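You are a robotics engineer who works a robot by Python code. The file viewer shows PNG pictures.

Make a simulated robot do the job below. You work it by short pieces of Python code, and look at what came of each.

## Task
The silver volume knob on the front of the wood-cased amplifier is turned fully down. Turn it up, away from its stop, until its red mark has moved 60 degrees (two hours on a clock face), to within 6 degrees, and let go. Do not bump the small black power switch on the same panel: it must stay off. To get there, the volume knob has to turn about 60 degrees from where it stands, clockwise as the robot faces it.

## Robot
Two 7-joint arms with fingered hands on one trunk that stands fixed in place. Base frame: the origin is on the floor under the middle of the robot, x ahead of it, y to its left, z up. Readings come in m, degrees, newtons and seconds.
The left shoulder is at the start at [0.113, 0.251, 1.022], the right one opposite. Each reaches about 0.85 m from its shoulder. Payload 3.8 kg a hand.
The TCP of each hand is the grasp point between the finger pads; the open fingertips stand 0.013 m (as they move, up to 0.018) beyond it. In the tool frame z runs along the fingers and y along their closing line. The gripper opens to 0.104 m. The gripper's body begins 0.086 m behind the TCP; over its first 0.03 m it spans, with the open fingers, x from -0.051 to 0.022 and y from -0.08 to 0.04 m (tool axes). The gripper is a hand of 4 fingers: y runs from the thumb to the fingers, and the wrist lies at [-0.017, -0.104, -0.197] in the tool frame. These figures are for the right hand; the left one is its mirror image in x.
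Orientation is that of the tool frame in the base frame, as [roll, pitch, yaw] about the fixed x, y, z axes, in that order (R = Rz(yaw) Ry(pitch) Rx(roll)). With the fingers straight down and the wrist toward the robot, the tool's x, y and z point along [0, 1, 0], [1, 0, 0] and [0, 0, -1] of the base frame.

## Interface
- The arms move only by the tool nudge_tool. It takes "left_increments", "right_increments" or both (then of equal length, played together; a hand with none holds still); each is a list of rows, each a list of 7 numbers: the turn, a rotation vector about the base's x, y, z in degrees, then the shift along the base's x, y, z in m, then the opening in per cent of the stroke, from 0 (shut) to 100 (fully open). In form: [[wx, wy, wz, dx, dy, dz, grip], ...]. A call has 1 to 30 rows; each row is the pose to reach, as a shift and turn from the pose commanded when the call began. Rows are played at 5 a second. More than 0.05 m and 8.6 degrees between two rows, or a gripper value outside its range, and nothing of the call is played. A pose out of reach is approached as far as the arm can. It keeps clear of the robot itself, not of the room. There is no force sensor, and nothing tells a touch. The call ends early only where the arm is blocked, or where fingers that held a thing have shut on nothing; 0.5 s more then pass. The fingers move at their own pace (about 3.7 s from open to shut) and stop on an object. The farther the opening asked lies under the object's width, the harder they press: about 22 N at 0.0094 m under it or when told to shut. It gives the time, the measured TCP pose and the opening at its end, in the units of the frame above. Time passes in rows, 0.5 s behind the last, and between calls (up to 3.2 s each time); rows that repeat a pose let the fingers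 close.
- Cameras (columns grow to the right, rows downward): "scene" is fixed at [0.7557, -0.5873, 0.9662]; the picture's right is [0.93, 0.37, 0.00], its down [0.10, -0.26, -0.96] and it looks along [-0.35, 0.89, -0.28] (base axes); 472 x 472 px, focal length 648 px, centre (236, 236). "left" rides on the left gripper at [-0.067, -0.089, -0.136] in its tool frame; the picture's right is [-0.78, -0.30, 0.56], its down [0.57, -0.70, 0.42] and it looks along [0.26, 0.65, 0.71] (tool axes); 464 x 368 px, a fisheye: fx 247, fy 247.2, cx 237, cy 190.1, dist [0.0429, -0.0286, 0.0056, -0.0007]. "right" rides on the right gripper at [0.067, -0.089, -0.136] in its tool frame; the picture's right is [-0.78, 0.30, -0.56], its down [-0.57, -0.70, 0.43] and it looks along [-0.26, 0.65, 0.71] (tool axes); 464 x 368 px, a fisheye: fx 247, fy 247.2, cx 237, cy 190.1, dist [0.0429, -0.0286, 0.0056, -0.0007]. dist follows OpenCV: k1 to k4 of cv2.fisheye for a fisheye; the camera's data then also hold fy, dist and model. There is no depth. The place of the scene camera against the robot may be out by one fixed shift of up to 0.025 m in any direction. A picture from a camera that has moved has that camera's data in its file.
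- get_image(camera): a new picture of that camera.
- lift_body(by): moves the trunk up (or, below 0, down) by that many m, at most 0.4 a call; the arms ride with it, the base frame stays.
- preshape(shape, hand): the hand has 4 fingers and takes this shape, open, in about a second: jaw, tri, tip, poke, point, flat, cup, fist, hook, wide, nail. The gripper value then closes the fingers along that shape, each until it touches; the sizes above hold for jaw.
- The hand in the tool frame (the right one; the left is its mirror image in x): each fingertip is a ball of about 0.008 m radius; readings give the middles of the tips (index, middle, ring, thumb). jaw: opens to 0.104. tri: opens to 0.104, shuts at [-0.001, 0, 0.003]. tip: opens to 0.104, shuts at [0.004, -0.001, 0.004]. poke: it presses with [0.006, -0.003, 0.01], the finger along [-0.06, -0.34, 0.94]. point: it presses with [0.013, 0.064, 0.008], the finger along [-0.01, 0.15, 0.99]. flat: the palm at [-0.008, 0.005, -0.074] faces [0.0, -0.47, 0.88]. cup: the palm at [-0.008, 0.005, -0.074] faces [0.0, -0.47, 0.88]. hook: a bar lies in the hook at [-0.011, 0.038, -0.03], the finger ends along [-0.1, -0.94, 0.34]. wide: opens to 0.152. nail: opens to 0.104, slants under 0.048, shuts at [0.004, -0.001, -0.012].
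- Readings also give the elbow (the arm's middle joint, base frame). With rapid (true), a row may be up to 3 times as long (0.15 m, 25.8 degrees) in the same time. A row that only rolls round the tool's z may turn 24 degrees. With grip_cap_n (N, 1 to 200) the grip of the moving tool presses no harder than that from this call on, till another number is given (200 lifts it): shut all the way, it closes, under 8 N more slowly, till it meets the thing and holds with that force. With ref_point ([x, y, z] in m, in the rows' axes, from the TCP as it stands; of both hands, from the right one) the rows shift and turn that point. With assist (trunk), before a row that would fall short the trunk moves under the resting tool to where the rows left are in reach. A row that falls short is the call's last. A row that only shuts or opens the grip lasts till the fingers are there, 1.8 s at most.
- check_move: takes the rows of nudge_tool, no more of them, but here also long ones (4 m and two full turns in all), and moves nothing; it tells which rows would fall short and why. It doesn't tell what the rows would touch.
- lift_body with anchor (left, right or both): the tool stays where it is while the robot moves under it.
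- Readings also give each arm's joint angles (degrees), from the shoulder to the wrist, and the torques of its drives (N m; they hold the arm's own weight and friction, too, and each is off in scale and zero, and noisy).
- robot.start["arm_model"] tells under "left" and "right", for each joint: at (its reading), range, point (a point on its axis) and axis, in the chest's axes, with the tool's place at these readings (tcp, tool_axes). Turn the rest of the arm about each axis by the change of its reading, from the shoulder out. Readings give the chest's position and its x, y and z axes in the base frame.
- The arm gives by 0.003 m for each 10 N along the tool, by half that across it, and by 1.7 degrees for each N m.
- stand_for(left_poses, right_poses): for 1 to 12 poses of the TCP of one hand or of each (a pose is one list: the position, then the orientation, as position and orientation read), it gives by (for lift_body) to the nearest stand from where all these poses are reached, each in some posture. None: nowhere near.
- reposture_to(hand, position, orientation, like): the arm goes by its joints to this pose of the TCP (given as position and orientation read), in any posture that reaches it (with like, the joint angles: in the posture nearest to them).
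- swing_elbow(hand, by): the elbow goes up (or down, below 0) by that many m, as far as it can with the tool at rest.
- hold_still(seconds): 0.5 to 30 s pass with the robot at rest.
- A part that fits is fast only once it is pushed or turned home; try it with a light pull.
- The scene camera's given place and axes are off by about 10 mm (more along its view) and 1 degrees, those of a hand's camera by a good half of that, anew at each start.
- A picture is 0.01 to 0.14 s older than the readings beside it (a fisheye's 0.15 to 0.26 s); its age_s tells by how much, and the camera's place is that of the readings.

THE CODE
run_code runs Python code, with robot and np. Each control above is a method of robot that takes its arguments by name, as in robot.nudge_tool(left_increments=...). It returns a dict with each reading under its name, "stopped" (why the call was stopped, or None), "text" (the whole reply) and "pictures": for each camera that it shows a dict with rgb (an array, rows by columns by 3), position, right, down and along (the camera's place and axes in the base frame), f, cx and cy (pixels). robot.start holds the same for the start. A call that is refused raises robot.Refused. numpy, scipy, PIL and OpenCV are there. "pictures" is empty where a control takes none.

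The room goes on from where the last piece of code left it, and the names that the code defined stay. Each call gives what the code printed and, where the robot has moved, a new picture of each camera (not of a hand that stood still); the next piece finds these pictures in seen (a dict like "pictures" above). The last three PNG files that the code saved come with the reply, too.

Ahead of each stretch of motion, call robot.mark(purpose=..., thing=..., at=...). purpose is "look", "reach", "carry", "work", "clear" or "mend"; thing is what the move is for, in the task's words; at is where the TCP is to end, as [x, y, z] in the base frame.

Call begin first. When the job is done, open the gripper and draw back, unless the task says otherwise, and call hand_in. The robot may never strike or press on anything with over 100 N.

Request:
begin()

```text
The code runs in /workdir/runs/start0.
clock: 0.0
left_position: [0.5372, 0.2689, 0.8185]
left_orientation: [180.0, 0.1, 90.1]
left_grip_width: 0.1036
left_shape: jaw
left_fingertips: [[-0.012, 0.0587, 0.0028], [0.0106, 0.0598, 0.0042], [0.0354, 0.0601, -0.0002], [0.0, -0.0603, 0.0007]]
left_joint angles: [43.3, 23.8, -7.0, 131.3, 24.7, -116.6, 22.8]
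left_joint torques: [10.61, 4.16, 3.65, 3.16, -0.35, 0.76, 0.04]
left_elbow: [0.2797, 0.3776, 0.775]
right_position: [0.5816, -0.19, 0.8567]
right_orientation: [-179.9, 0.3, 89.9]
right_grip_width: 0.1038
right_shape: jaw
right_fingertips: [[0.0121, 0.0597, 0.0033], [-0.0108, 0.0597, 0.0047], [-0.0348, 0.0588, 0.0005], [-0.0003, -0.0596, 0.001]]
right_joint angles: [64.7, 31.1, -32.3, 121.0, 35.7, -110.9, 45.0]
right_joint torques: [13.29, 2.88, 6.09, 0.81, -0.73, 0.61, -0.02]
right_elbow: [0.3502, -0.4024, 0.8597]
trunk travel left (down, up): [-0.176, 0.58]
chest position: [0.1043, 0.0065, 1.0256]
chest axes: [[0.9658, -0.0014, -0.2592], [-0.0002, 1.0, -0.0062], [0.2592, 0.0061, 0.9658]]
at 0 s; pictures: scene, right, left
```

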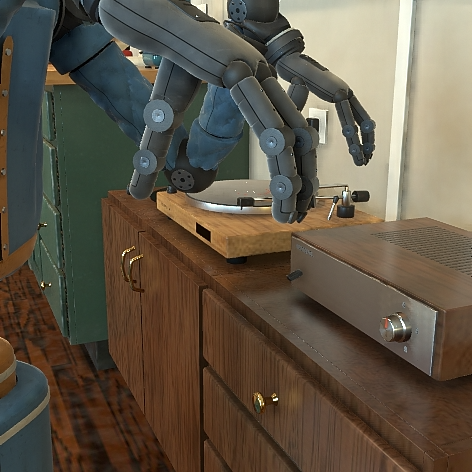

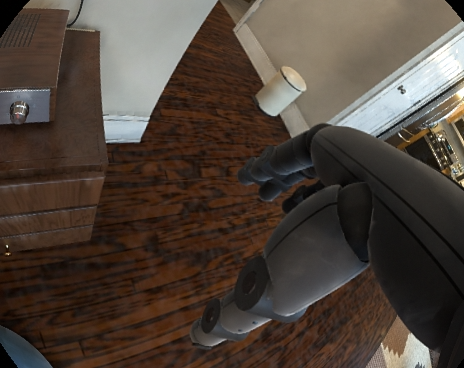

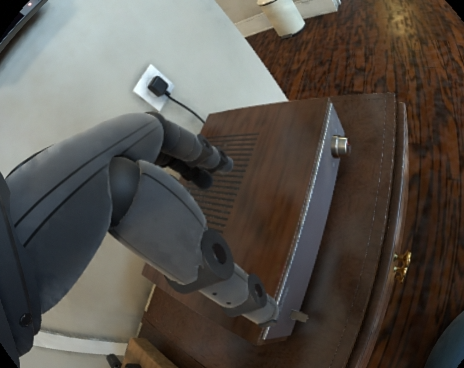

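```python
from PIL import Image
import cv2, json
S=robot.start
print(S.keys())
P=S['pictures']
for k,p in P.items():
    print(k,{a:b for a,b in p.items() if a!='rgb'})
print(S['arm_model'])
def crop(p,box,scale,name):
    im=Image.fromarray(p['rgb']).crop(box)
    im=im.resize((int(im.width*scale),int(im.height*scale)),Image.BICUBIC); im.save(name)
crop(P['scene'],(272,200,472,400),5,'a.png')
crop(P['right'],(0,0,150,200),5,'b.png')
crop(P['left'],(230,80,430,360),4,'c.png')
```

```text
dict_keys(['stopped', 'text', 'clock', 'left_position', 'left_orientation', 'left_grip_width', 'left_shape', 'left_fingertips', 'left_joint angles', 'left_joint torques', 'left_elbow', 'right_position', 'right_orientation', 'right_grip_width', 'right_shape', 'right_fingertips', 'right_joint angles', 'right_joint torques', 'right_elbow', 'trunk travel left (down, up)', 'chest position', 'chest axes', 'pictures', 'arm_model'])
scene {'position': array([ 0.7557, -0.5873,  0.9662]), 'right': array([0.9296, 0.3685, 0.    ]), 'down': array([ 0.1035, -0.2611, -0.9597]), 'along': array([-0.3536,  0.8922, -0.2809]), 'f': 648.4, 'cx': 236.0, 'cy': 236.0, 'age_s': 0.028}
right {'position': array([ 0.4956, -0.1249,  0.9932]), 'right': array([ 0.2982, -0.7731,  0.5599]), 'down': array([-0.7002, -0.5759, -0.4222]), 'along': array([ 0.6488, -0.2661, -0.7129]), 'f': 247.0, 'cx': 237.0, 'cy': 190.1, 'fy': 247.2, 'dist': array([ 0.0429, -0.0286,  0.0056, -0.0007]), 'model': 'fisheye', 'age_s': 0.173}
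left {'position': array([0.4491, 0.1996, 0.9562]), 'right': array([-0.2957, -0.7775, -0.555 ]), 'down': array([-0.7021,  0.571 , -0.4255]), 'along': array([ 0.6477,  0.2639, -0.7147]), 'f': 247.0, 'cx': 237.0, 'cy': 190.1, 'fy': 247.2, 'dist': array([ 0.0429, -0.0286,  0.0056, -0.0007]), 'model': 'fisheye', 'age_s': 0.203}
{'left': {'at': [43.26, 23.82, -7.0, 131.27, 24.71, -116.62, 22.78], 'range': [[-66.0, 170.0], [-23.0, 147.0], [-147.0, 147.0], [2.0, 144.0], [-164.0, 164.0], [-115.0, 115.0], [-172.0, 172.0]], 'point': [[0.0089, 0.1752, -0.0007], [0.0088, 0.2443, -0.0003], [0.0701, 0.2838, -0.0639], [0.2352, 0.3727, -0.1929], [0.2778, 0.3457, -0.1068], [0.3073, 0.2738, 0.08], [0.351, 0.2743, 0.0466]], 'axis': [[0.0016, -1.0, -0.006], [0.7209, -0.003, 0.693], [-0.6333, -0.4089, 0.657], [0.1915, -0.9054, -0.3789], [-0.1459, 0.3555, -0.9232], [-0.2317, -0.9195, -0.3175], [-0.7945, -0.0094, 0.6072]], 'slides': [False, False, False, False, False, False, False], 'tcp': [0.4608, 0.2593, -0.0814], 'tool_axes': [[-0.0037, 0.9999, 0.0107], [0.9631, 0.0007, 0.2691], [0.269, 0.0113, -0.9631]]}, 'right': {'at': [64.66, 31.1, -32.29, 121.04, 35.72, -110.94, 44.98], 'range': [[-66.0, 170.0], [-23.0, 147.0], [-147.0, 147.0], [2.0, 144.0], [-164.0, 164.0], [-115.0, 115.0], [-172.0, 172.0]], 'point': [[0.0095, -0.188, -0.0029], [0.0096, -0.257, -0.0033], [0.0849, -0.3067, -0.0383], [0.2785, -0.409, -0.1004], [0.3185, -0.3528, -0.0284], [0.3419, -0.2205, 0.1229], [0.3855, -0.22, 0.0895]], 'axis': [[0.0016, -1.0, -0.006], [-0.4183, 0.0048, -0.9083], [0.7786, -0.5131, -0.3613], [-0.172, -0.7281, 0.6635], [0.1156, 0.654, 0.7476], [0.4316, -0.711, 0.5552], [0.7942, 0.0076, -0.6076]], 'slides': [False, False, False, False, False, False, False], 'tcp': [0.4952, -0.2018, -0.0382], 'tool_axes':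 [[-0.0029, 1.0, 0.0087], [0.9632, 0.0005, 0.2686], [0.2686, 0.0092, -0.9632]]}}
at 0 s; pictures: a.png, b.png, c.png
```

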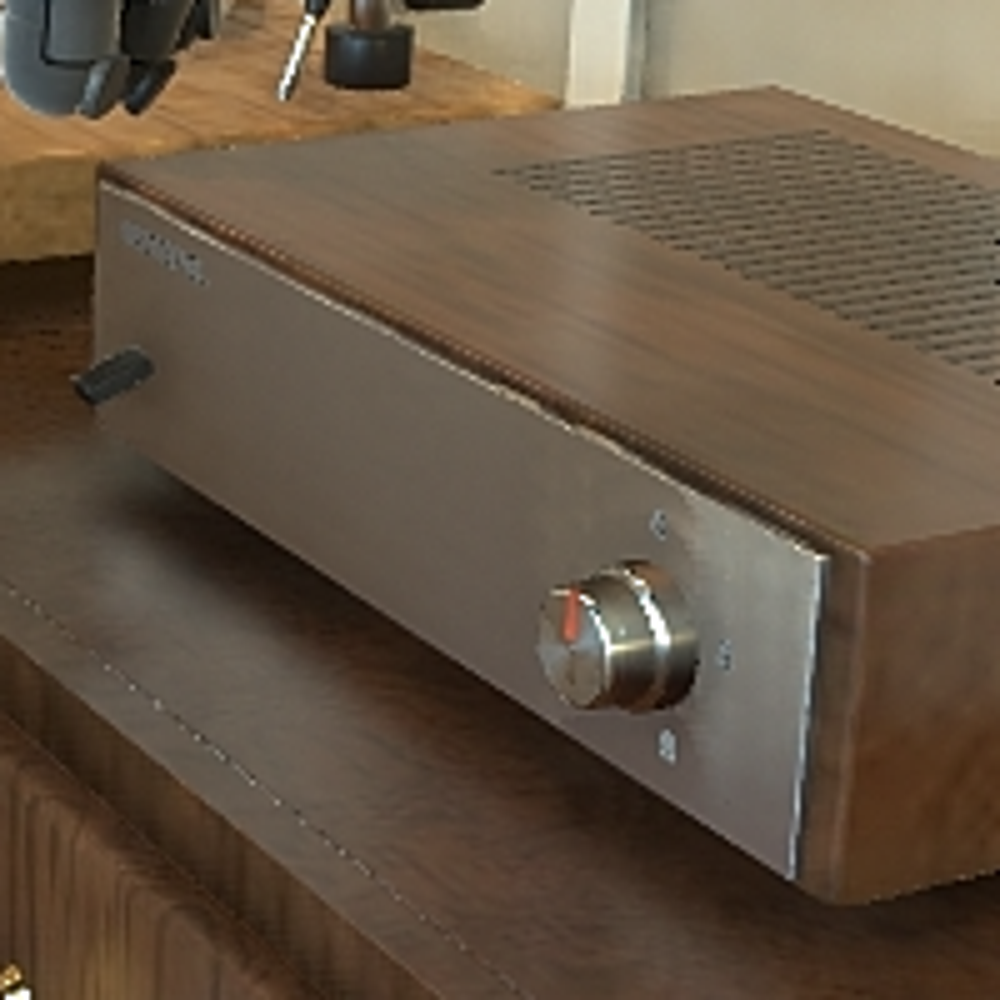

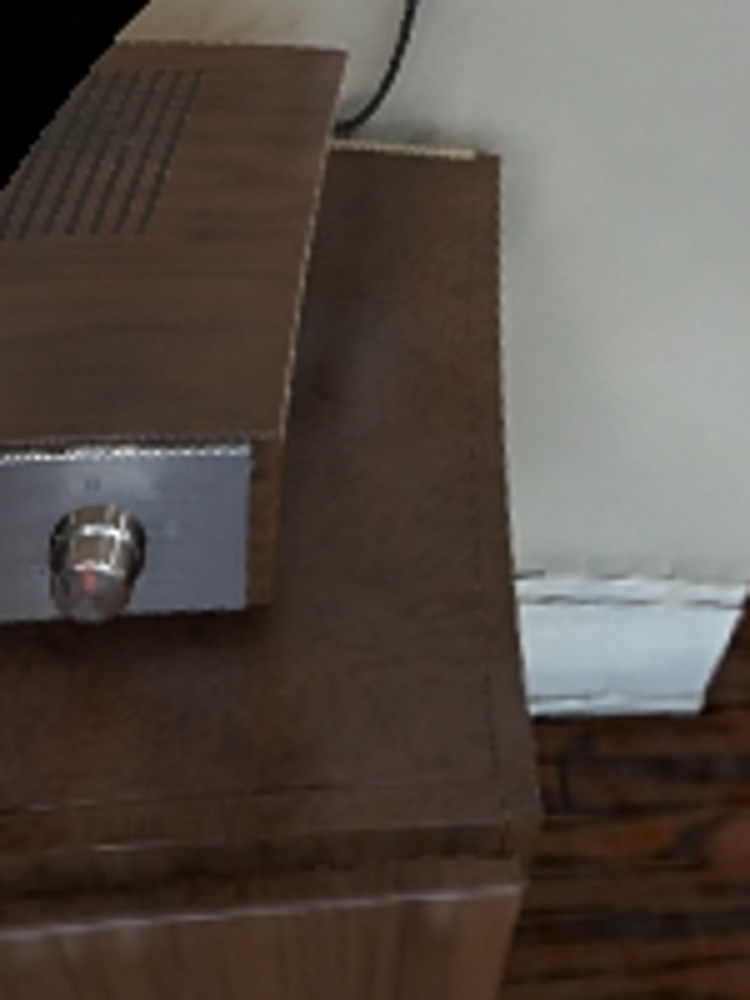

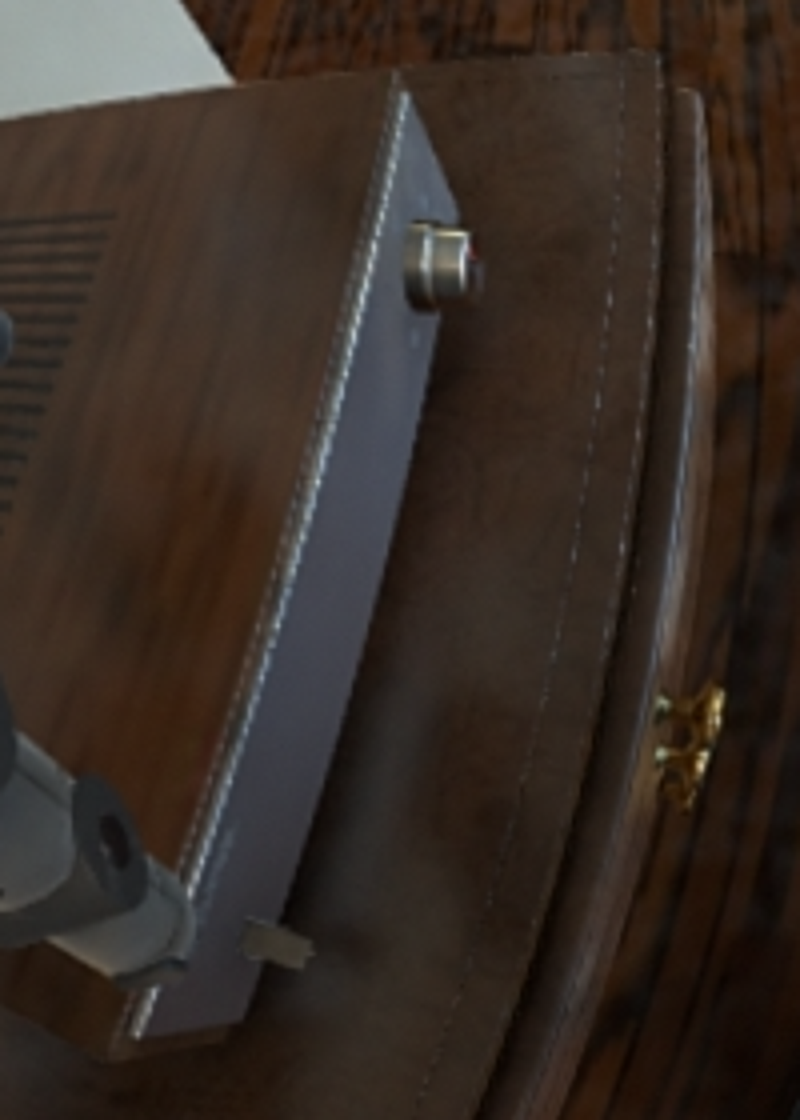

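```python
from scipy.spatial.transform import Rotation as Rot
np.set_printoptions(precision=4,suppress=True,linewidth=160)
def ray(p,u,v):
    if p.get('model')=='fisheye':
        x=(u-p['cx'])/p['f']; y=(v-p['cy'])/p['fy']
        rd=np.hypot(x,y); k=p['dist']; th=rd
        for _ in range(30):
            th=rd/(1+k[0]*th**2+k[1]*th**4+k[2]*th**6+k[3]*th**8)
        d=np.array([x/rd*np.sin(th),y/rd*np.sin(th),np.cos(th)])
    else:
        d=np.array([(u-p['cx'])/p['f'],(v-p['cy'])/p['f'],1.])
    d=d[0]*p['right']+d[1]*p['down']+d[2]*p['along']
    return np.array(p['position']),d/np.linalg.norm(d)
def proj(p,X):
    X=np.atleast_2d(X)-p['position']
    x=X@p['right'];y=X@p['down'];z=X@p['along']
    if p.get('model')=='fisheye':
        r=np.hypot(x,y); th=np.arctan2(r,z);k=p['dist']
        rd=th*(1+k[0]*th**2+k[1]*th**4+k[2]*th**6+k[3]*th**8)
        return np.c_[p['cx']+p['f']*rd*x/r,p['cy']+p['fy']*rd*y/r]
    return np.c_[p['cx']+p['f']*x/z,p['cy']+p['f']*y/z]
def tri(rs):
    A=sum(np.eye(3)-np.outer(d,d) for o,d in rs); b=sum((np.eye(3)-np.outer(d,d))@o for o,d in rs)
    X=np.linalg.solve(A,b)
    return X,[round(float(np.linalg.norm(np.cross(X-o,d))),4) for o,d in rs]
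sc=lambda x,y:(272+x/5,200+y/5); rr=lambda x,y:(x/5,y/5); ll=lambda x,y:(230+x/4,80+y/4)
F={'knob':dict(scene=sc(572,650),right=rr(88,594),left=ll(476,270)),
'TR':dict(scene=sc(826,556),right=rr(250,447),left=ll(403,90)),
'BR':dict(scene=sc(795,880),right=rr(246,607),left=ll(459,212)),
'TL':dict(scene=sc(102,182),left=ll(135,1038)),
'BL':dict(scene=sc(98,425),left=ll(243,1020)),
'wTR':dict(scene=sc(868,553),right=rr(283,432),left=ll(394,70)),
'sw':dict(scene=sc(82,390),left=ll(308,955)),
}
for n,f in F.items():
    print(n,*tri([ray(P[c],*uv) for c,uv in f.items()]))
    if len(f)==3: print('   hands',*tri([ray(P[c],*f[c]) for c in ('left','right')]))
```

```text
knob [0.6584 0.1285 0.6493] [0.0046, 0.0078, 0.0053]
   hands [0.6513 0.1269 0.6597] [0.0042, 0.0042]
TR [0.7147 0.1086 0.6892] [0.0039, 0.0072, 0.0056]
   hands [0.7072 0.1076 0.6973] [0.0045, 0.0045]
BR [0.7142 0.1068 0.611 ] [0.0043, 0.0082, 0.0058]
   hands [0.7055 0.1056 0.6225] [0.0047, 0.0047]
TL [0.4822 0.3413 0.6835] [0.0005, 0.0005]
BL [0.4826 0.3401 0.6036] [0.0002, 0.0002]
wTR [0.7242 0.1048 0.692 ] [0.003, 0.0059, 0.0048]
   hands [0.7182 0.1041 0.6982] [0.0041, 0.0041]
sw [0.49   0.2995 0.6303] [0.0006, 0.0006]
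at 0 s; pictures: none, as the robot has not moved
```

```python
print(tri([ray(P['left'],*ll(657,52)),ray(P['right'],*rr(541,820))]))
# average several stills to cut grain
def still(cam,n=4):
    ps=[robot.get_image(camera=cam)['pictures'][cam] for _ in range(n)]
    p=dict(ps[-1]); p['rgb']=np.mean([q['rgb'].astype(float) for q in ps],0).round().astype(np.uint8); return p
def cropg(p,box,scale,name,gamma=1.0):
    a=(255*(p['rgb']/255.)**gamma).astype(np.uint8)
    im=Image.fromarray(a).crop(box)
    im=im.resize((int(im.width*scale),int(im.height*scale)),Image.BICUBIC); im.save(name); return im
cropg(P['scene'],(370,298,430,358),16,'a.png',0.8)
cropg(P['right'],(0,80,60,140),16,'b.png',0.6)
cropg(P['left'],(310,115,370,175),16,'c.png',0.6)
```

```text
(array([ 0.7239, -0.0274,  0.604 ]), [0.0061, 0.0061])
at 0 s; pictures: a.png, b.png, c.png
```

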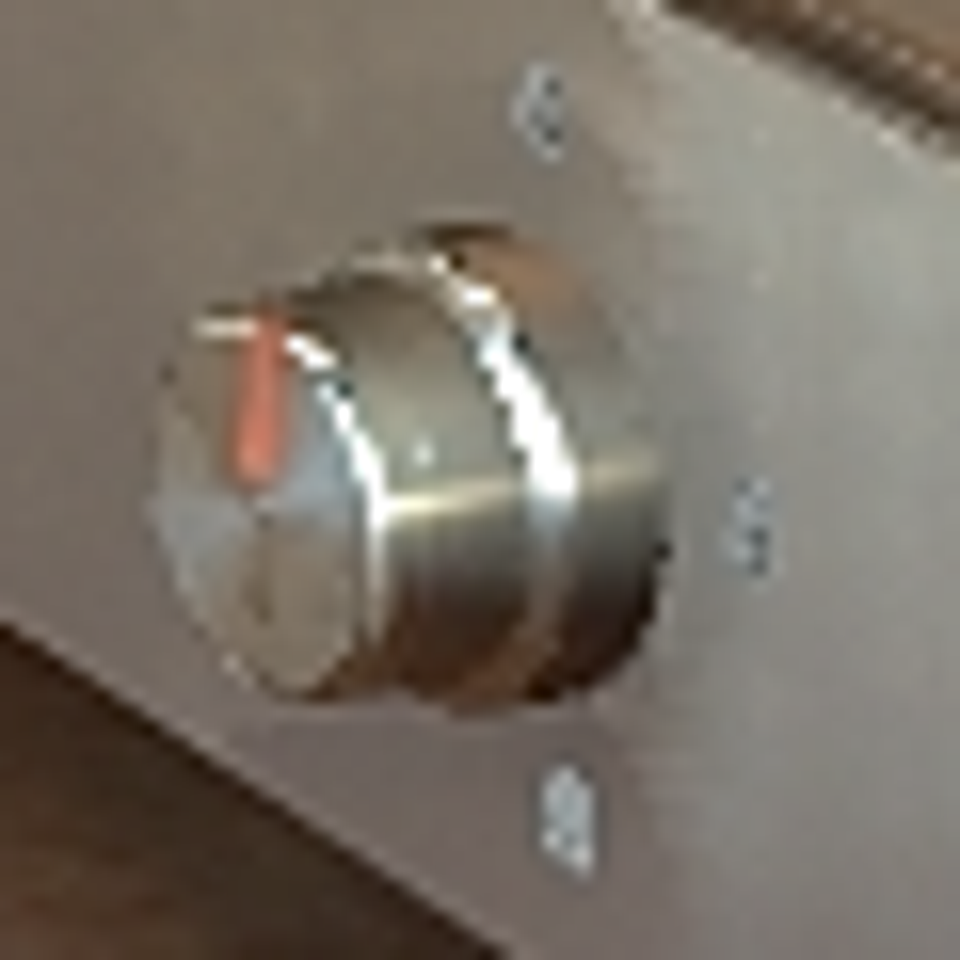

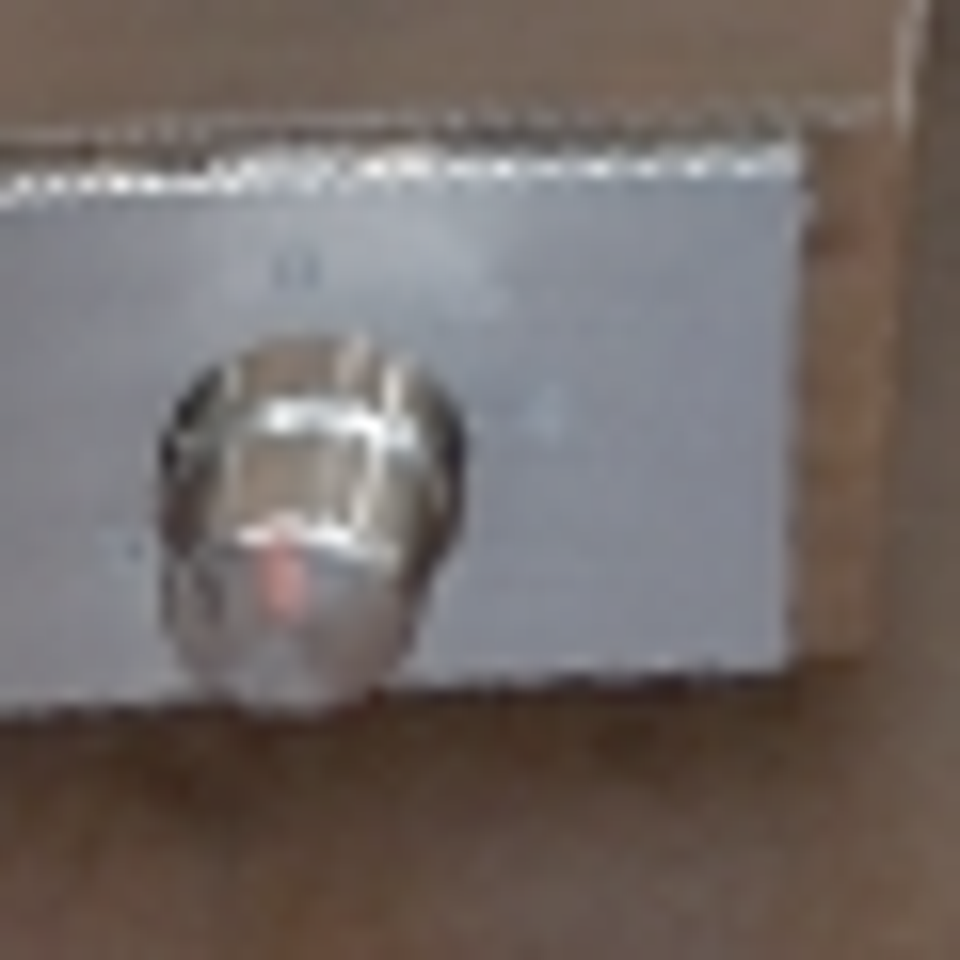

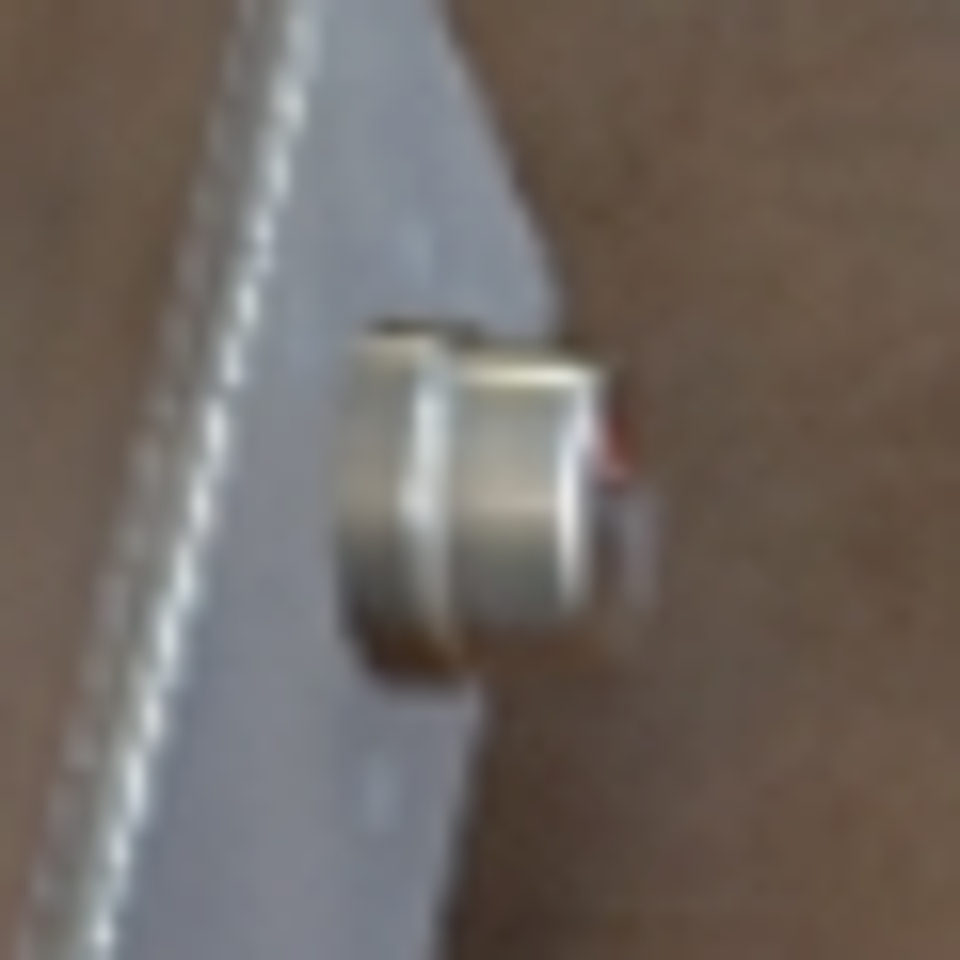

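```python
from PIL import ImageDraw
def pose(r,h): return np.array(r[h+'_position']),Rot.from_euler('xyz',r[h+'_orientation'],degrees=True).as_matrix()
def tips(r,h):
    p,R=pose(r,h); return p+np.array(r[h+'_fingertips'])@R.T
def overlay(p,box,scale,name,balls=(),lines=(),gamma=0.7):
    im=cropg(p,box,scale,name,gamma); d=ImageDraw.Draw(im)
    T=lambda X:[tuple(q) for q in (proj(p,X)-box[:2])*scale]
    for c in balls:
        v=c-p['position']; v/=np.linalg.norm(v); e1=np.cross(v,[0.1,0.2,1]); e1/=np.linalg.norm(e1); e2=np.cross(v,e1)
        t=np.linspace(0,2*np.pi,40)[:,None]
        d.line(T(c+0.008*(np.cos(t)*e1+np.sin(t)*e2)),fill=(0,255,0))
    for l in lines: d.line(T(l),fill=(0,255,255))
    im.save(name)
overlay(P['scene'],(110,110,390,240),4,'a.png',np.r_[tips(S,'right'),tips(S,'left')])
overlay(P['right'],(170,130,340,368),4,'b.png',tips(S,'right'))
overlay(P['left'],(150,120,310,340),4,'c.png',tips(S,'left'))
```

```text
at 0 s; pictures: a.png, b.png, c.png
```

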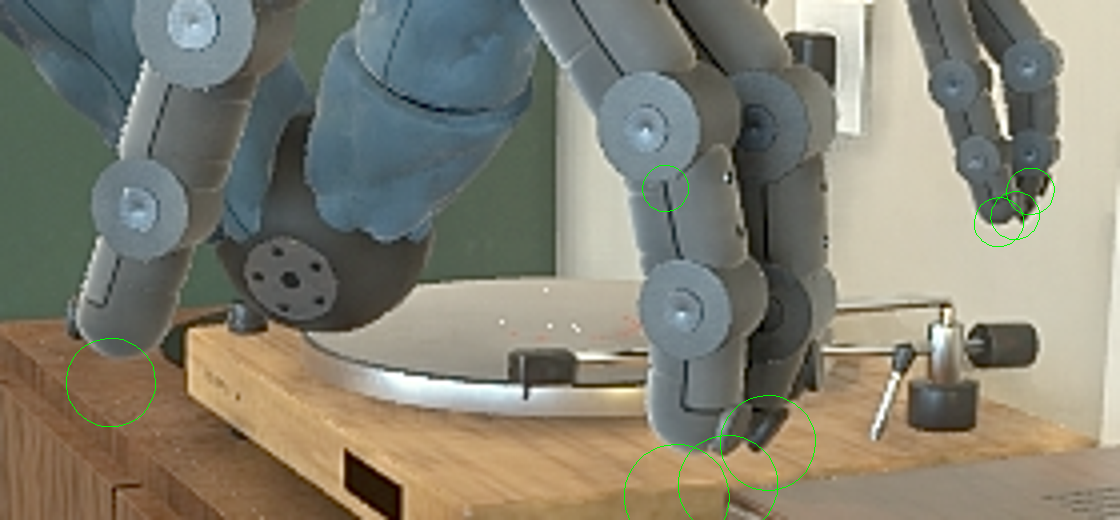

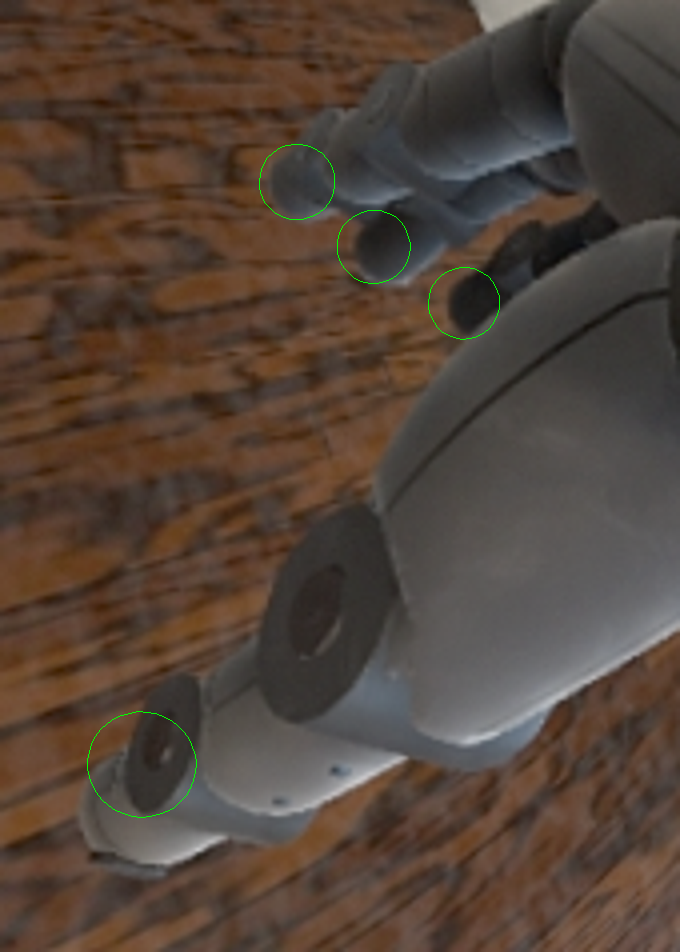

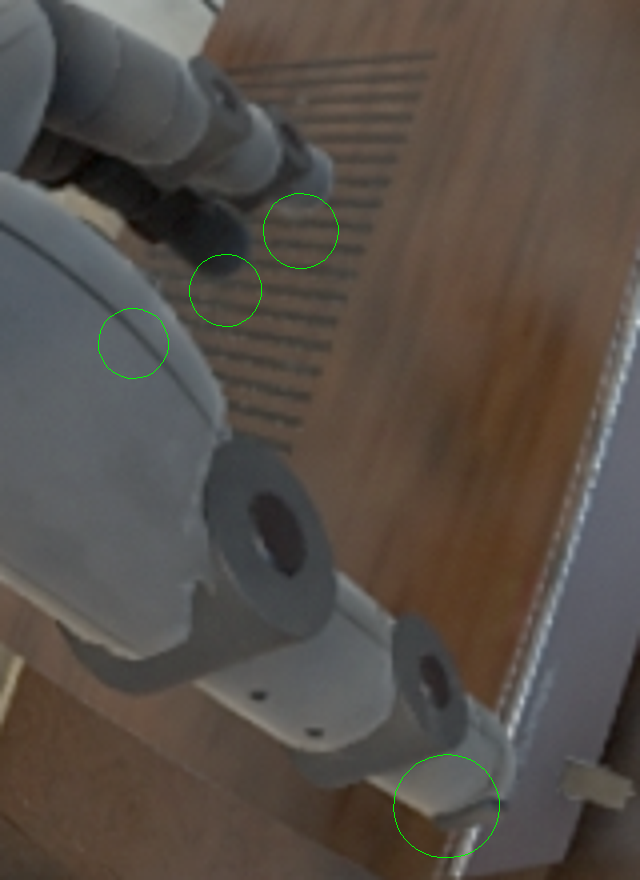

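```python
from scipy.optimize import least_squares
def corr(p,c):
    M=np.c_[p['right'],p['down'],p['along']]
    q=dict(p); q['position']=p['position']+M@c[:3]
    M2=M@Rot.from_rotvec(c[3:]).as_matrix()
    q['right'],q['down'],q['along']=M2.T
    return q
s16=lambda x,y:(370+x/16,298+y/16); r16=lambda x,y:(x/16,80+y/16); l16=lambda x,y:(310+x/16,115+y/16)
names=['Kx','Ky','Kz','psi','L','pr','pl','pt','pb','Rl','cr','ca','cz']
x0=np.array([0.655,0.128,0.655,np.pi/4,0.028,0.055,-0.27,0.04,-0.04,0.028,0.16,-0.06,-0.055])
def frame(m):
    a=np.array([np.cos(m[3]),np.sin(m[3]),0]); r=np.array([np.sin(m[3]),-np.cos(m[3]),0]); return m[:3],a,r,np.array([0,0,1.])
def pts(m):
    K,a,r,u=frame(m); L,pr,pl,pt,pb,Rl,cr,ca,cz=m[4:13]; B=K+a*L
    return dict(knob=K,TR=B+r*pr+u*pt,BR=B+r*pr+u*pb,TL=B+r*pl+u*pt,BL=B+r*pl+u*pb,n0=B+u*Rl,n3=B+r*Rl,n6=B-u*Rl,n9=B-r*Rl,cab=K+r*cr+a*ca+u*cz)
OBS=[]
def add(cam,pic,what,uv,s=0.6): OBS.append((cam,pic,what,np.array(uv,float),s))
for w,uv in dict(knob=s16(258,512),n0=s16(542,110),n3=s16(750,528),n6=s16(568,815),TR=sc(824,558),BR=sc(793,880),TL=sc(102,184)).items(): add('scene',P['scene'],w,uv)
add('scene',P['scene'],'BL',sc(98,425),2)
for w,uv in dict(knob=r16(287,635),n0=r16(297,268),n3=r16(548,412),TR=r16(802,165),BR=r16(790,668),cab=rr(541,820)).items(): add('right',P['right'],w,uv)
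for w,uv in dict(knob=l16(618,502),n3=l16(415,250),n9=l16(380,790),TR=ll(405,92),BR=l16(560,295),TL=ll(137,1038),BL=ll(243,1020),cab=ll(657,52)).items(): add('left',P['left'],w,uv)
tR,tL=tips(S,'right'),tips(S,'left')
add('scene',P['scene'],tR[3],(110+125/4,110+312/4),2);add('scene',P['scene'],tR[2],(110+690/4,110+408/4),2);add('scene',P['scene'],tL[0],(110+995/4,110+200/4),2)
for i,(x,y) in enumerate([(303,182),(385,250),(478,302),(130,815)]): add('right',P['right'],tR[i],(170+x/4,130+y/4),2)
for i,(x,y) in {0:(298,176),1:(215,240),3:(462,765)}.items(): add('left',P['left'],tL[i],(150+x/4,120+y/4),2)
NM=13
def cams(x): return dict(scene=x[NM:NM+6],right=x[NM+6:NM+12],left=x[NM+12:NM+18])
def res(x,verbose=False):
    C=cams(x); Q=pts(x); out=[]
    for cam,pic,w,uv,s in OBS:
        X=Q[w] if isinstance(w,str) else w
        e=proj(corr(pic,C[cam]),X)[0]-uv
        if verbose: print(cam,w,e.round(1))
        out+=list(e/s)
    out+=list(C['scene']/np.r_[.015,.015,.02,[np.radians(1)]*3])
    for h in('right','left'): out+=list(C[h]/np.r_[.005,.005,.007,[np.radians(.6)]*3])
    return np.array(out)
sol=least_squares(res,np.r_[x0,np.zeros(18)],x_scale=0.01); X=sol.x
res(X,True); sd=np.sqrt(np.diag(np.linalg.inv(sol.jac.T@sol.jac)))
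for n,v,s in zip(names,X,sd): print(n,round(v,4),round(s,4))
print(np.degrees(X[3])); print({k:(v[:3],np.degrees(v[3:])) for k,v in cams(X).items()})
```

```text
scene knob [ 0.3 -0.7]
scene n0 [ 1.1 -0.5]
scene n3 [1.5 3.4]
scene n6 [-3.2 -2. ]
scene TR [-0.4 -0.6]
scene BR [0.7 0. ]
scene TL [0.1 0.3]
scene BL [ 0.2 -0.1]
right knob [-0.1 -0.5]
right n0 [ 0.  -0.7]
right n3 [0.3 1.3]
right TR [-0.3 -0. ]
right BR [-0.   0.1]
right cab [ 0.1 -0.1]
left knob [0.8 0.6]
left n3 [0.8 1.5]
left n9 [-3.1 -2.1]
left TR [ 1.  -0.1]
left BR [ 0.1 -0.1]
left TL [0.4 0.4]
left BL [ 0.  -0.2]
left cab [0.1 0.1]
scene [ 0.522  -0.1902  0.8558] [0.1 1.7]
scene [ 0.6403 -0.2249  0.8563] [-0.7 -0.5]
scene [0.5959 0.257  0.8157] [-0.  -0.5]
right [ 0.6413 -0.178   0.8532] [-0.2 -0.5]
right [ 0.6413 -0.2009  0.852 ] [-0.5 -0.2]
right [ 0.6403 -0.2249  0.8563] [-0.   1.8]
right [ 0.522  -0.1902  0.8558] [ 0.7 -1. ]
left [0.5959 0.257  0.8157] [-0.4  0.5]
left [0.597  0.2796 0.8143] [1.3 0.6]
left [0.4769 0.2688 0.8178] [-1.  -0.3]
Kx 0.6606 0.0017
Ky 0.1323 0.0019
Kz 0.6334 0.0024
psi 0.7791 0.0054
L 0.0251 0.0007
pr 0.0549 0.0006
pl -0.2852 0.0022
pt 0.0394 0.0007
pb -0.0408 0.0008
Rl 0.0277 0.0004
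cr 0.1663 0.002
ca -0.0593 0.0017
cz -0.0595 0.0032
44.642002118954984
{'scene': (array([-0.003 ,  0.0197, -0.0062]), array([0.8422, 0.1066, 0.6362])), 'right': (array([-0.0002, -0.0012,  0.0125]), array([-0.2634, -0.1091, -0.2102])), 'left': (array([0.0007, 0.0092, 0.0064]), array([-0.447 , -0.1208,  0.9767]))}
at 0 s; pictures: none, as the robot has not moved
```

```python
names+=['a3','a6','a9']; NM=16
def pts(m):
    K,a,r,u=frame(m); L,pr,pl,pt,pb,Rl,cr,ca,cz,a3,a6,a9=m[4:16]; B=K+a*L
    lab=lambda t:B+Rl*(u*np.cos(t)+r*np.sin(t))
    return dict(knob=K,TR=B+r*pr+u*pt,BR=B+r*pr+u*pb,TL=B+r*pl+u*pt,BL=B+r*pl+u*pb,n0=lab(0),n3=lab(a3),n6=lab(a6),n9=lab(a9),cab=K+r*cr+a*ca+u*cz)
def fit(x,v=True):
    sol=least_squares(res,x,x_scale=0.01); X=sol.x
    res(X,v); sd=np.sqrt(np.diag(np.linalg.inv(sol.jac.T@sol.jac)))
    print([(n,round(float(v),4),round(float(s),4)) for n,v,s in zip(names,X,sd)])
    print(np.degrees(X[[3,13,14,15]])); print({k:(v[:3],np.degrees(v[3:])) for k,v in cams(X).items()})
    return X
X=fit(np.r_[X[:13],1.3,2.6,4.2,X[13:]])
def circ(m,depth,rad):
    K,a,r,u=frame(m); t=np.linspace(0,2*np.pi,60)[:,None]; return K+a*depth+rad*(u*np.cos(t)+r*np.sin(t))
def knoblines(m,R1=0.0148,R2=0.0175,d=0.015): return [circ(m,0,R1),circ(m,d,R2),circ(m,m[4],R2)]
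C=cams(X)
overlay(corr(P['scene'],C['scene']),(370,298,430,358),14,'a.png',lines=knoblines(X))
overlay(corr(P['right'],C['right']),(0,80,60,140),14,'b.png',lines=knoblines(X))
overlay(corr(P['left'],C['left']),(310,115,370,175),14,'c.png',lines=knoblines(X))
```

```text
scene knob [-0.1 -0.4]
scene n0 [0.5 0.3]
scene n3 [0.6 0.1]
scene n6 [ 0. -0.]
scene TR [-0.6 -0. ]
scene BR [-0.2  0.2]
scene TL [-0.2 -0.1]
scene BL [-0.6 -0.7]
right knob [ 0.  -0.2]
right n0 [ 0. -0.]
right n3 [-0.2 -0.1]
right TR [-0.1  0.2]
right BR [0.1 0.2]
right cab [ 0.  -0.1]
left knob [0.1 0.6]
left n3 [-0.4  0.2]
left n9 [0.  0.1]
left TR [ 0.6 -0.5]
left BR [-0.4 -0.3]
left TL [0.2 0. ]
left BL [-0.2 -0.1]
left cab [0.1 0.1]
scene [ 0.522  -0.1902  0.8558] [0.3 0.5]
scene [ 0.6403 -0.2249  0.8563] [-0.6 -0. ]
scene [0.5959 0.257  0.8157] [0.3 0.6]
right [ 0.6413 -0.178   0.8532] [-0.5 -0.4]
right [ 0.6413 -0.2009  0.852 ] [-0.7 -0.1]
right [ 0.6403 -0.2249  0.8563] [-0.1  1.7]
right [ 0.522  -0.1902  0.8558] [ 1.  -0.8]
left [0.5959 0.257  0.8157] [-0.2  0.3]
left [0.597  0.2796 0.8143] [1.3 0.4]
left [0.4769 0.2688 0.8178] [-1.1  0.1]
[('Kx', 0.662, 0.0017), ('Ky', 0.1325, 0.002), ('Kz', 0.635, 0.0024), ('psi', 0.7837, 0.0055), ('L', 0.0245, 0.0007), ('pr', 0.0552, 0.0006), ('pl', -0.2833, 0.0022), ('pt', 0.0398, 0.0007), ('pb', -0.0398, 0.0008), ('Rl', 0.0274, 0.0004), ('cr', 0.1651, 0.002), ('ca', -0.061, 0.0017), ('cz', -0.057, 0.0032), ('a3', 1.3946, 0.0266), ('a6', 2.8385, 0.0484), ('a9', 4.0774, 0.1173)]
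[ 44.9031  79.9026 162.635  233.6203]
{'scene': (array([-0.0035,  0.0194, -0.0058]), array([ 0.7953,  0.1989, -0.0145])), 'right': (array([-0.    , -0.0005,  0.0126]), array([ 0.0002, -0.0969,  0.0628])), 'left': (array([0.0003, 0.0105, 0.0073]), array([-0.1245, -0.0275,  0.6838]))}
at 0 s; pictures: a.png, b.png, c.png
```

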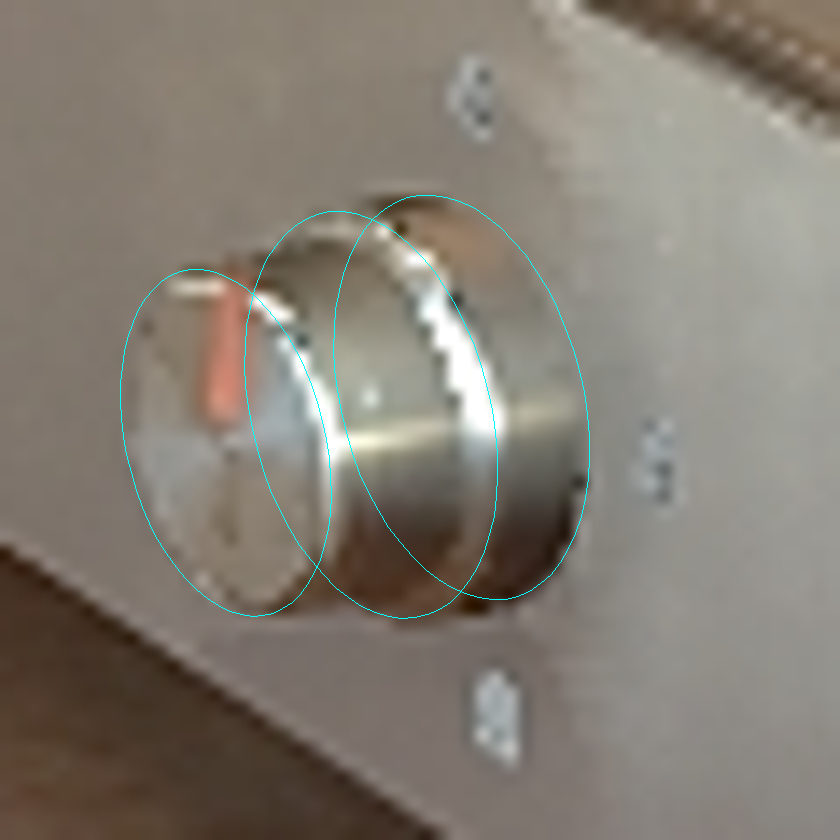

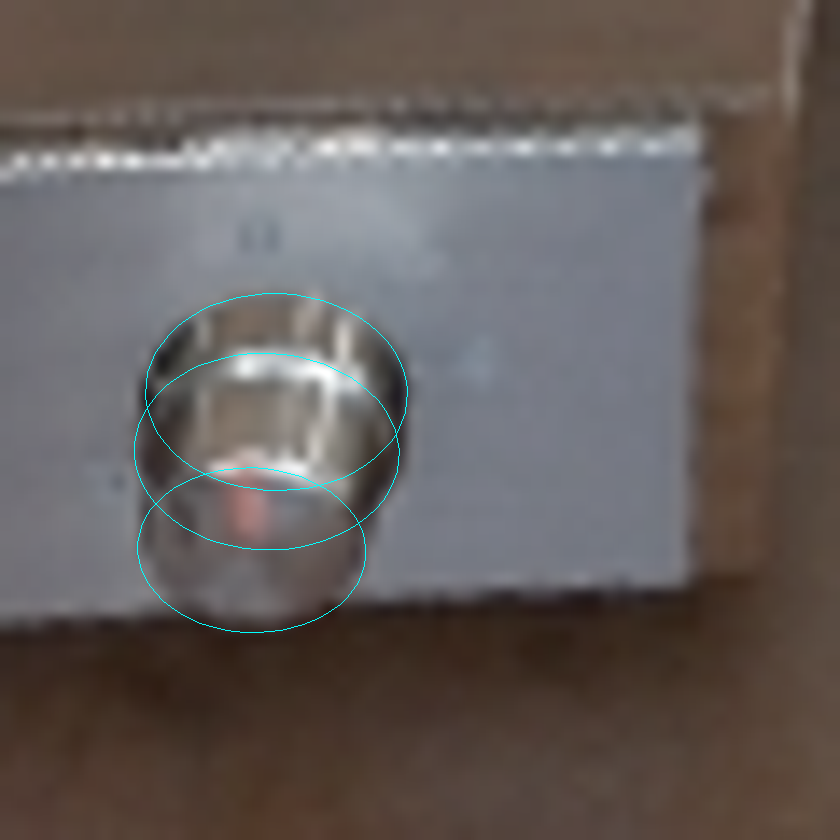

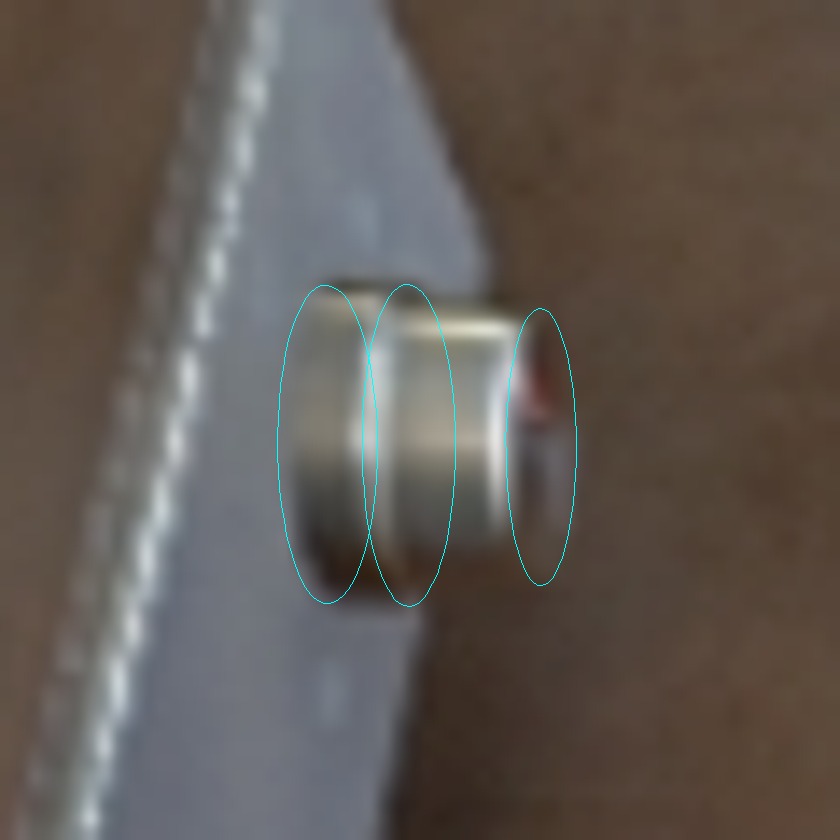

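```python
K,a,r,u=frame(X); K=K.copy()
def Rg(phi,t=18):
    t=np.radians(t); M=np.c_[u*np.cos(t)+a*np.sin(t), r, a*np.cos(t)-u*np.sin(t)]
    return Rot.from_rotvec(a*np.radians(phi)).as_matrix()@M
def row(p0,R0,p,R,g): return [*Rot.from_matrix(R@R0.T).as_rotvec(degrees=True).tolist(),*(p-p0).tolist(),g]
eul=lambda R:Rot.from_matrix(R).as_euler('xyz',degrees=True)
p0,R0=pose(S,'right')
pre=K-0.05*a+0.015*u
rows=[row(p0,R0,pre,Rg(-40),50)]+[row(p0,R0,K+0.003*a,Rg(f),50) for f in(-40,-20,0,20,30)]
print(np.array(rows))
print(robot.check_move(right_increments=rows)['text'])
print(robot.stand_for(right_poses=[[*K,*eul(Rg(f))] for f in(-40,-10,20,30)])['text'])
for f in(-40,-10,20,30):
    w=K+Rg(f)@[-0.017,-0.104,-0.197]; print(f,w,np.linalg.norm(w-[0.113,-0.251,1.022]), K+Rg(f)@[0.067,-0.089,-0.136])
A=S['arm_model']['right']; q=np.array(A['point']); print(np.linalg.norm(q[3]-q[1]),np.linalg.norm(q[5]-q[3]),np.linalg.norm(q[5]-A['tcp']), np.array(A['tool_axes'])@(q[5]-A['tcp']))
```

```text
[[ 50.252  -58.0726 -12.9242   0.045    0.2872  -0.2067  50.    ]
 [ 50.252  -58.0726 -12.9242   0.0825   0.3246  -0.2217  50.    ]
 [ 59.8534 -43.8556 -26.0716   0.0825   0.3246  -0.2217  50.    ]
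 [ 68.2647 -28.5097 -38.8089   0.0825   0.3246  -0.2217  50.    ]
 [ 75.419  -12.0692 -51.072    0.0825   0.3246  -0.2217  50.    ]
 [ 78.4966  -3.4449 -57.0019   0.0825   0.3246  -0.2217  50.    ]]
right hand would fall short: row 2, 3, 4 (row 2: joint 7 at its end (1 is at the shoulder); short by 0.036 m and 0.0 degrees; another posture of the arm reaches the last pose; with assist the robot looks for a place from which the rows are in reach)
right fingertips at the last pose, as now bent (base frame): [[0.708, 0.097, 0.615], [0.696, 0.1, 0.596], [0.68, 0.1, 0.577], [0.627, 0.17, 0.665]]
by: None
-40 [0.449  0.0733 0.6024] 0.6278546148166977 [0.4889 0.1523 0.6588]
-10 [0.4478 0.0746 0.6609] 0.5902986823084333 [0.5102 0.1309 0.7237]
20 [0.4674 0.0549 0.7126] 0.5611887308862005 [0.5515 0.0894 0.7648]
30 [0.4778 0.0445 0.7257] 0.5551372104729956 [0.568  0.073  0.7711]
0.3237894686366436 0.2990229088213811 0.22316762758070444 [-0.0169 -0.1044 -0.1965]
at 0 s; pictures: scene
```

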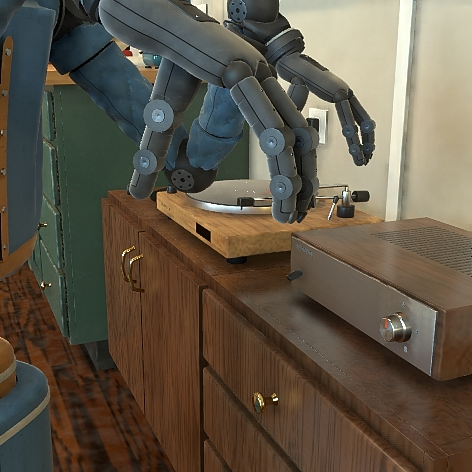

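```python
def fk(h,q,rd=None):
    rd=rd or S
    A=S['arm_model'][h]; R=np.eye(3); t=np.zeros(3); J=[]
    for i in range(7):
        ax=np.array(A['axis'][i]); ax=ax/np.linalg.norm(ax); pt=np.array(A['point'][i])
        J.append(R@pt+t)
        Ri=Rot.from_rotvec(ax*np.radians(q[i]-A['at'][i])).as_matrix()
        t=t+R@(pt-Ri@pt); R=R@Ri
    Cc=np.array(rd['chest axes']).T; c=np.array(rd['chest position'])
    return c+Cc@(R@A['tcp']+t), Cc@R@np.array(A['tool_axes']).T, c+np.array(J)@Cc.T
print(fk('right',S['right_joint angles']))
def ik(h,p,R,q0,rd=None,w=2e-5):
    lim=np.array(S['arm_model'][h]['range'])
    def f(q):
        pp,RR,_=fk(h,q,rd); return np.r_[pp-p,0.2*Rot.from_matrix(RR@R.T).as_rotvec(),w*(q-q0)]
    s=least_squares(f,np.clip(q0,lim[:,0]+1,lim[:,1]-1),bounds=(lim[:,0],lim[:,1]),max_nfev=60)
    return s.x,np.linalg.norm(s.fun[:6])
for t in(18,30,40):
    q=np.array(S['right_joint angles'])
    for f in(30,60,90,120,30,0,-20,-40):
        q,e=ik('right',K+0.003*a,Rg(f,t),q); print(t,f,q.round(0),round(e,4),fk('right',q)[2][3],robot.stand_for(right_poses=[[*(K+0.003*a),*eul(Rg(f,t))]])['text'])
```

```text
(array([ 0.573 , -0.1962,  0.8618]), array([[-0.0001,  0.9999,  0.0106],
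       [ 1.0001,  0.0002,  0.0033],
       [ 0.0033,  0.0106, -0.9999]]), array([[ 0.1128, -0.1815,  1.0215],
       [ 0.1128, -0.2505,  1.0215],
       [ 0.1765, -0.3006,  0.9685],
       [ 0.3474, -0.4035,  0.8591],
       [ 0.4047, -0.3469,  0.918 ],
       [ 0.4666, -0.2137,  1.0572],
       [ 0.5001, -0.2135,  1.0137]]))
18 30 [ 33. -21. -28.  64. -33. -35. 135.] 0.0001 [ 0.2336 -0.1203  0.7508] by: -0.1
18 60 [ 37. -20. -22.  65.   4. -45. 126.] 0.0 [ 0.255  -0.1324  0.7557] by: -0.1
18 90 [ 42. -20. -10.  58.  30. -55. 122.] 0.0 [ 0.2801 -0.1343  0.7699] by: -0.1
18 120 [ 51. -20.   4.  39.  51. -63. 118.] 0.0 [ 0.3186 -0.1407  0.797 ] by: -0.1
18 30 [ 33. -23. -25.  64. -34. -34. 132.] 0.0 [ 0.2298 -0.1143  0.7521] by: -0.1
18 0 [ 38. -17. -45.  53. -73. -39. 165.] 0.0 [ 0.2524 -0.1349  0.7532] by: None
18 -20 [ 41. -17. -52.  44. -90. -47. 172.] 0.007 [ 0.264  -0.1318  0.761 ] by: None
18 -40 [ 47. -16. -69.  35. -90. -58. 172.] 0.0174 [ 0.2854 -0.1332  0.774 ] by: None
30 30 [ 40. -17. -34.  65. -17. -49. 124.] 0.0 [ 0.2661 -0.139   0.759 ] by: -0.1
30 60 [ 44. -17. -22.  61.  15. -55. 115.] 0.0 [ 0.2869 -0.1442  0.7701] by: -0.1
30 90 [ 51. -18.  -7.  45.  40. -61. 107.] 0.0 [ 0.3184 -0.1451  0.7947] by: -0.1
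30 120 [ 66. -17.  12.  11.  57. -64.  96.] 0.0107 [ 0.3725 -0.1617  0.8499] by: -0.1
30 30 [ 37. -23. -24.  65. -21. -47. 115.] 0.0 [ 0.2489 -0.114   0.7614] by: -0.1
30 0 [ 37. -20. -40.  58. -57. -44. 137.] 0.0 [ 0.2495 -0.1222  0.7575] by: -0.1
30 -20 [ 42. -19. -52.  46. -76. -51. 153.] 0.0 [ 0.266  -0.1214  0.7672] by: -0.1
30 -40 [ 54. -23. -87.  24. -64. -67. 168.] 0.0021 [ 0.2961 -0.0973  0.803 ] by: -0.1
40 30 [ 47. -16. -37.  63.  -7. -58. 117.] 0.0 [ 0.2951 -0.145   0.7756] by: -0.1
40 60 [ 51. -17. -22.  54.  22. -61. 107.] 0.0 [ 0.3163 -0.1481  0.7915] by: -0.1
40 90 [ 64. -18.  -3.  23.  46. -63.  91.] 0.0 [ 0.3656 -0.1507  0.8456] by: -0.1
40 120 [ 66. -16.  13.  11.  57. -68.  91.] 0.032 [ 0.3745 -0.1659  0.8508] by: -0.1
40 30 [ 43. -21. -28.  63. -13. -57. 110.] 0.0 [ 0.2787 -0.123   0.7745] by: -0.1
40 0 [ 42. -20. -44.  58. -43. -55. 126.] 0.0 [ 0.271  -0.1218  0.7701] by: -0.1
40 -20 [ 45. -21. -55.  47. -62. -59. 139.] 0.0 [ 0.2783 -0.1135  0.7794] by: -0.1
40 -40 [ 56. -23. -89.  30. -51. -71. 154.] 0.0058 [ 0.3036 -0.0972  0.8096] by: -0.1
at 0 s; pictures: scene
```

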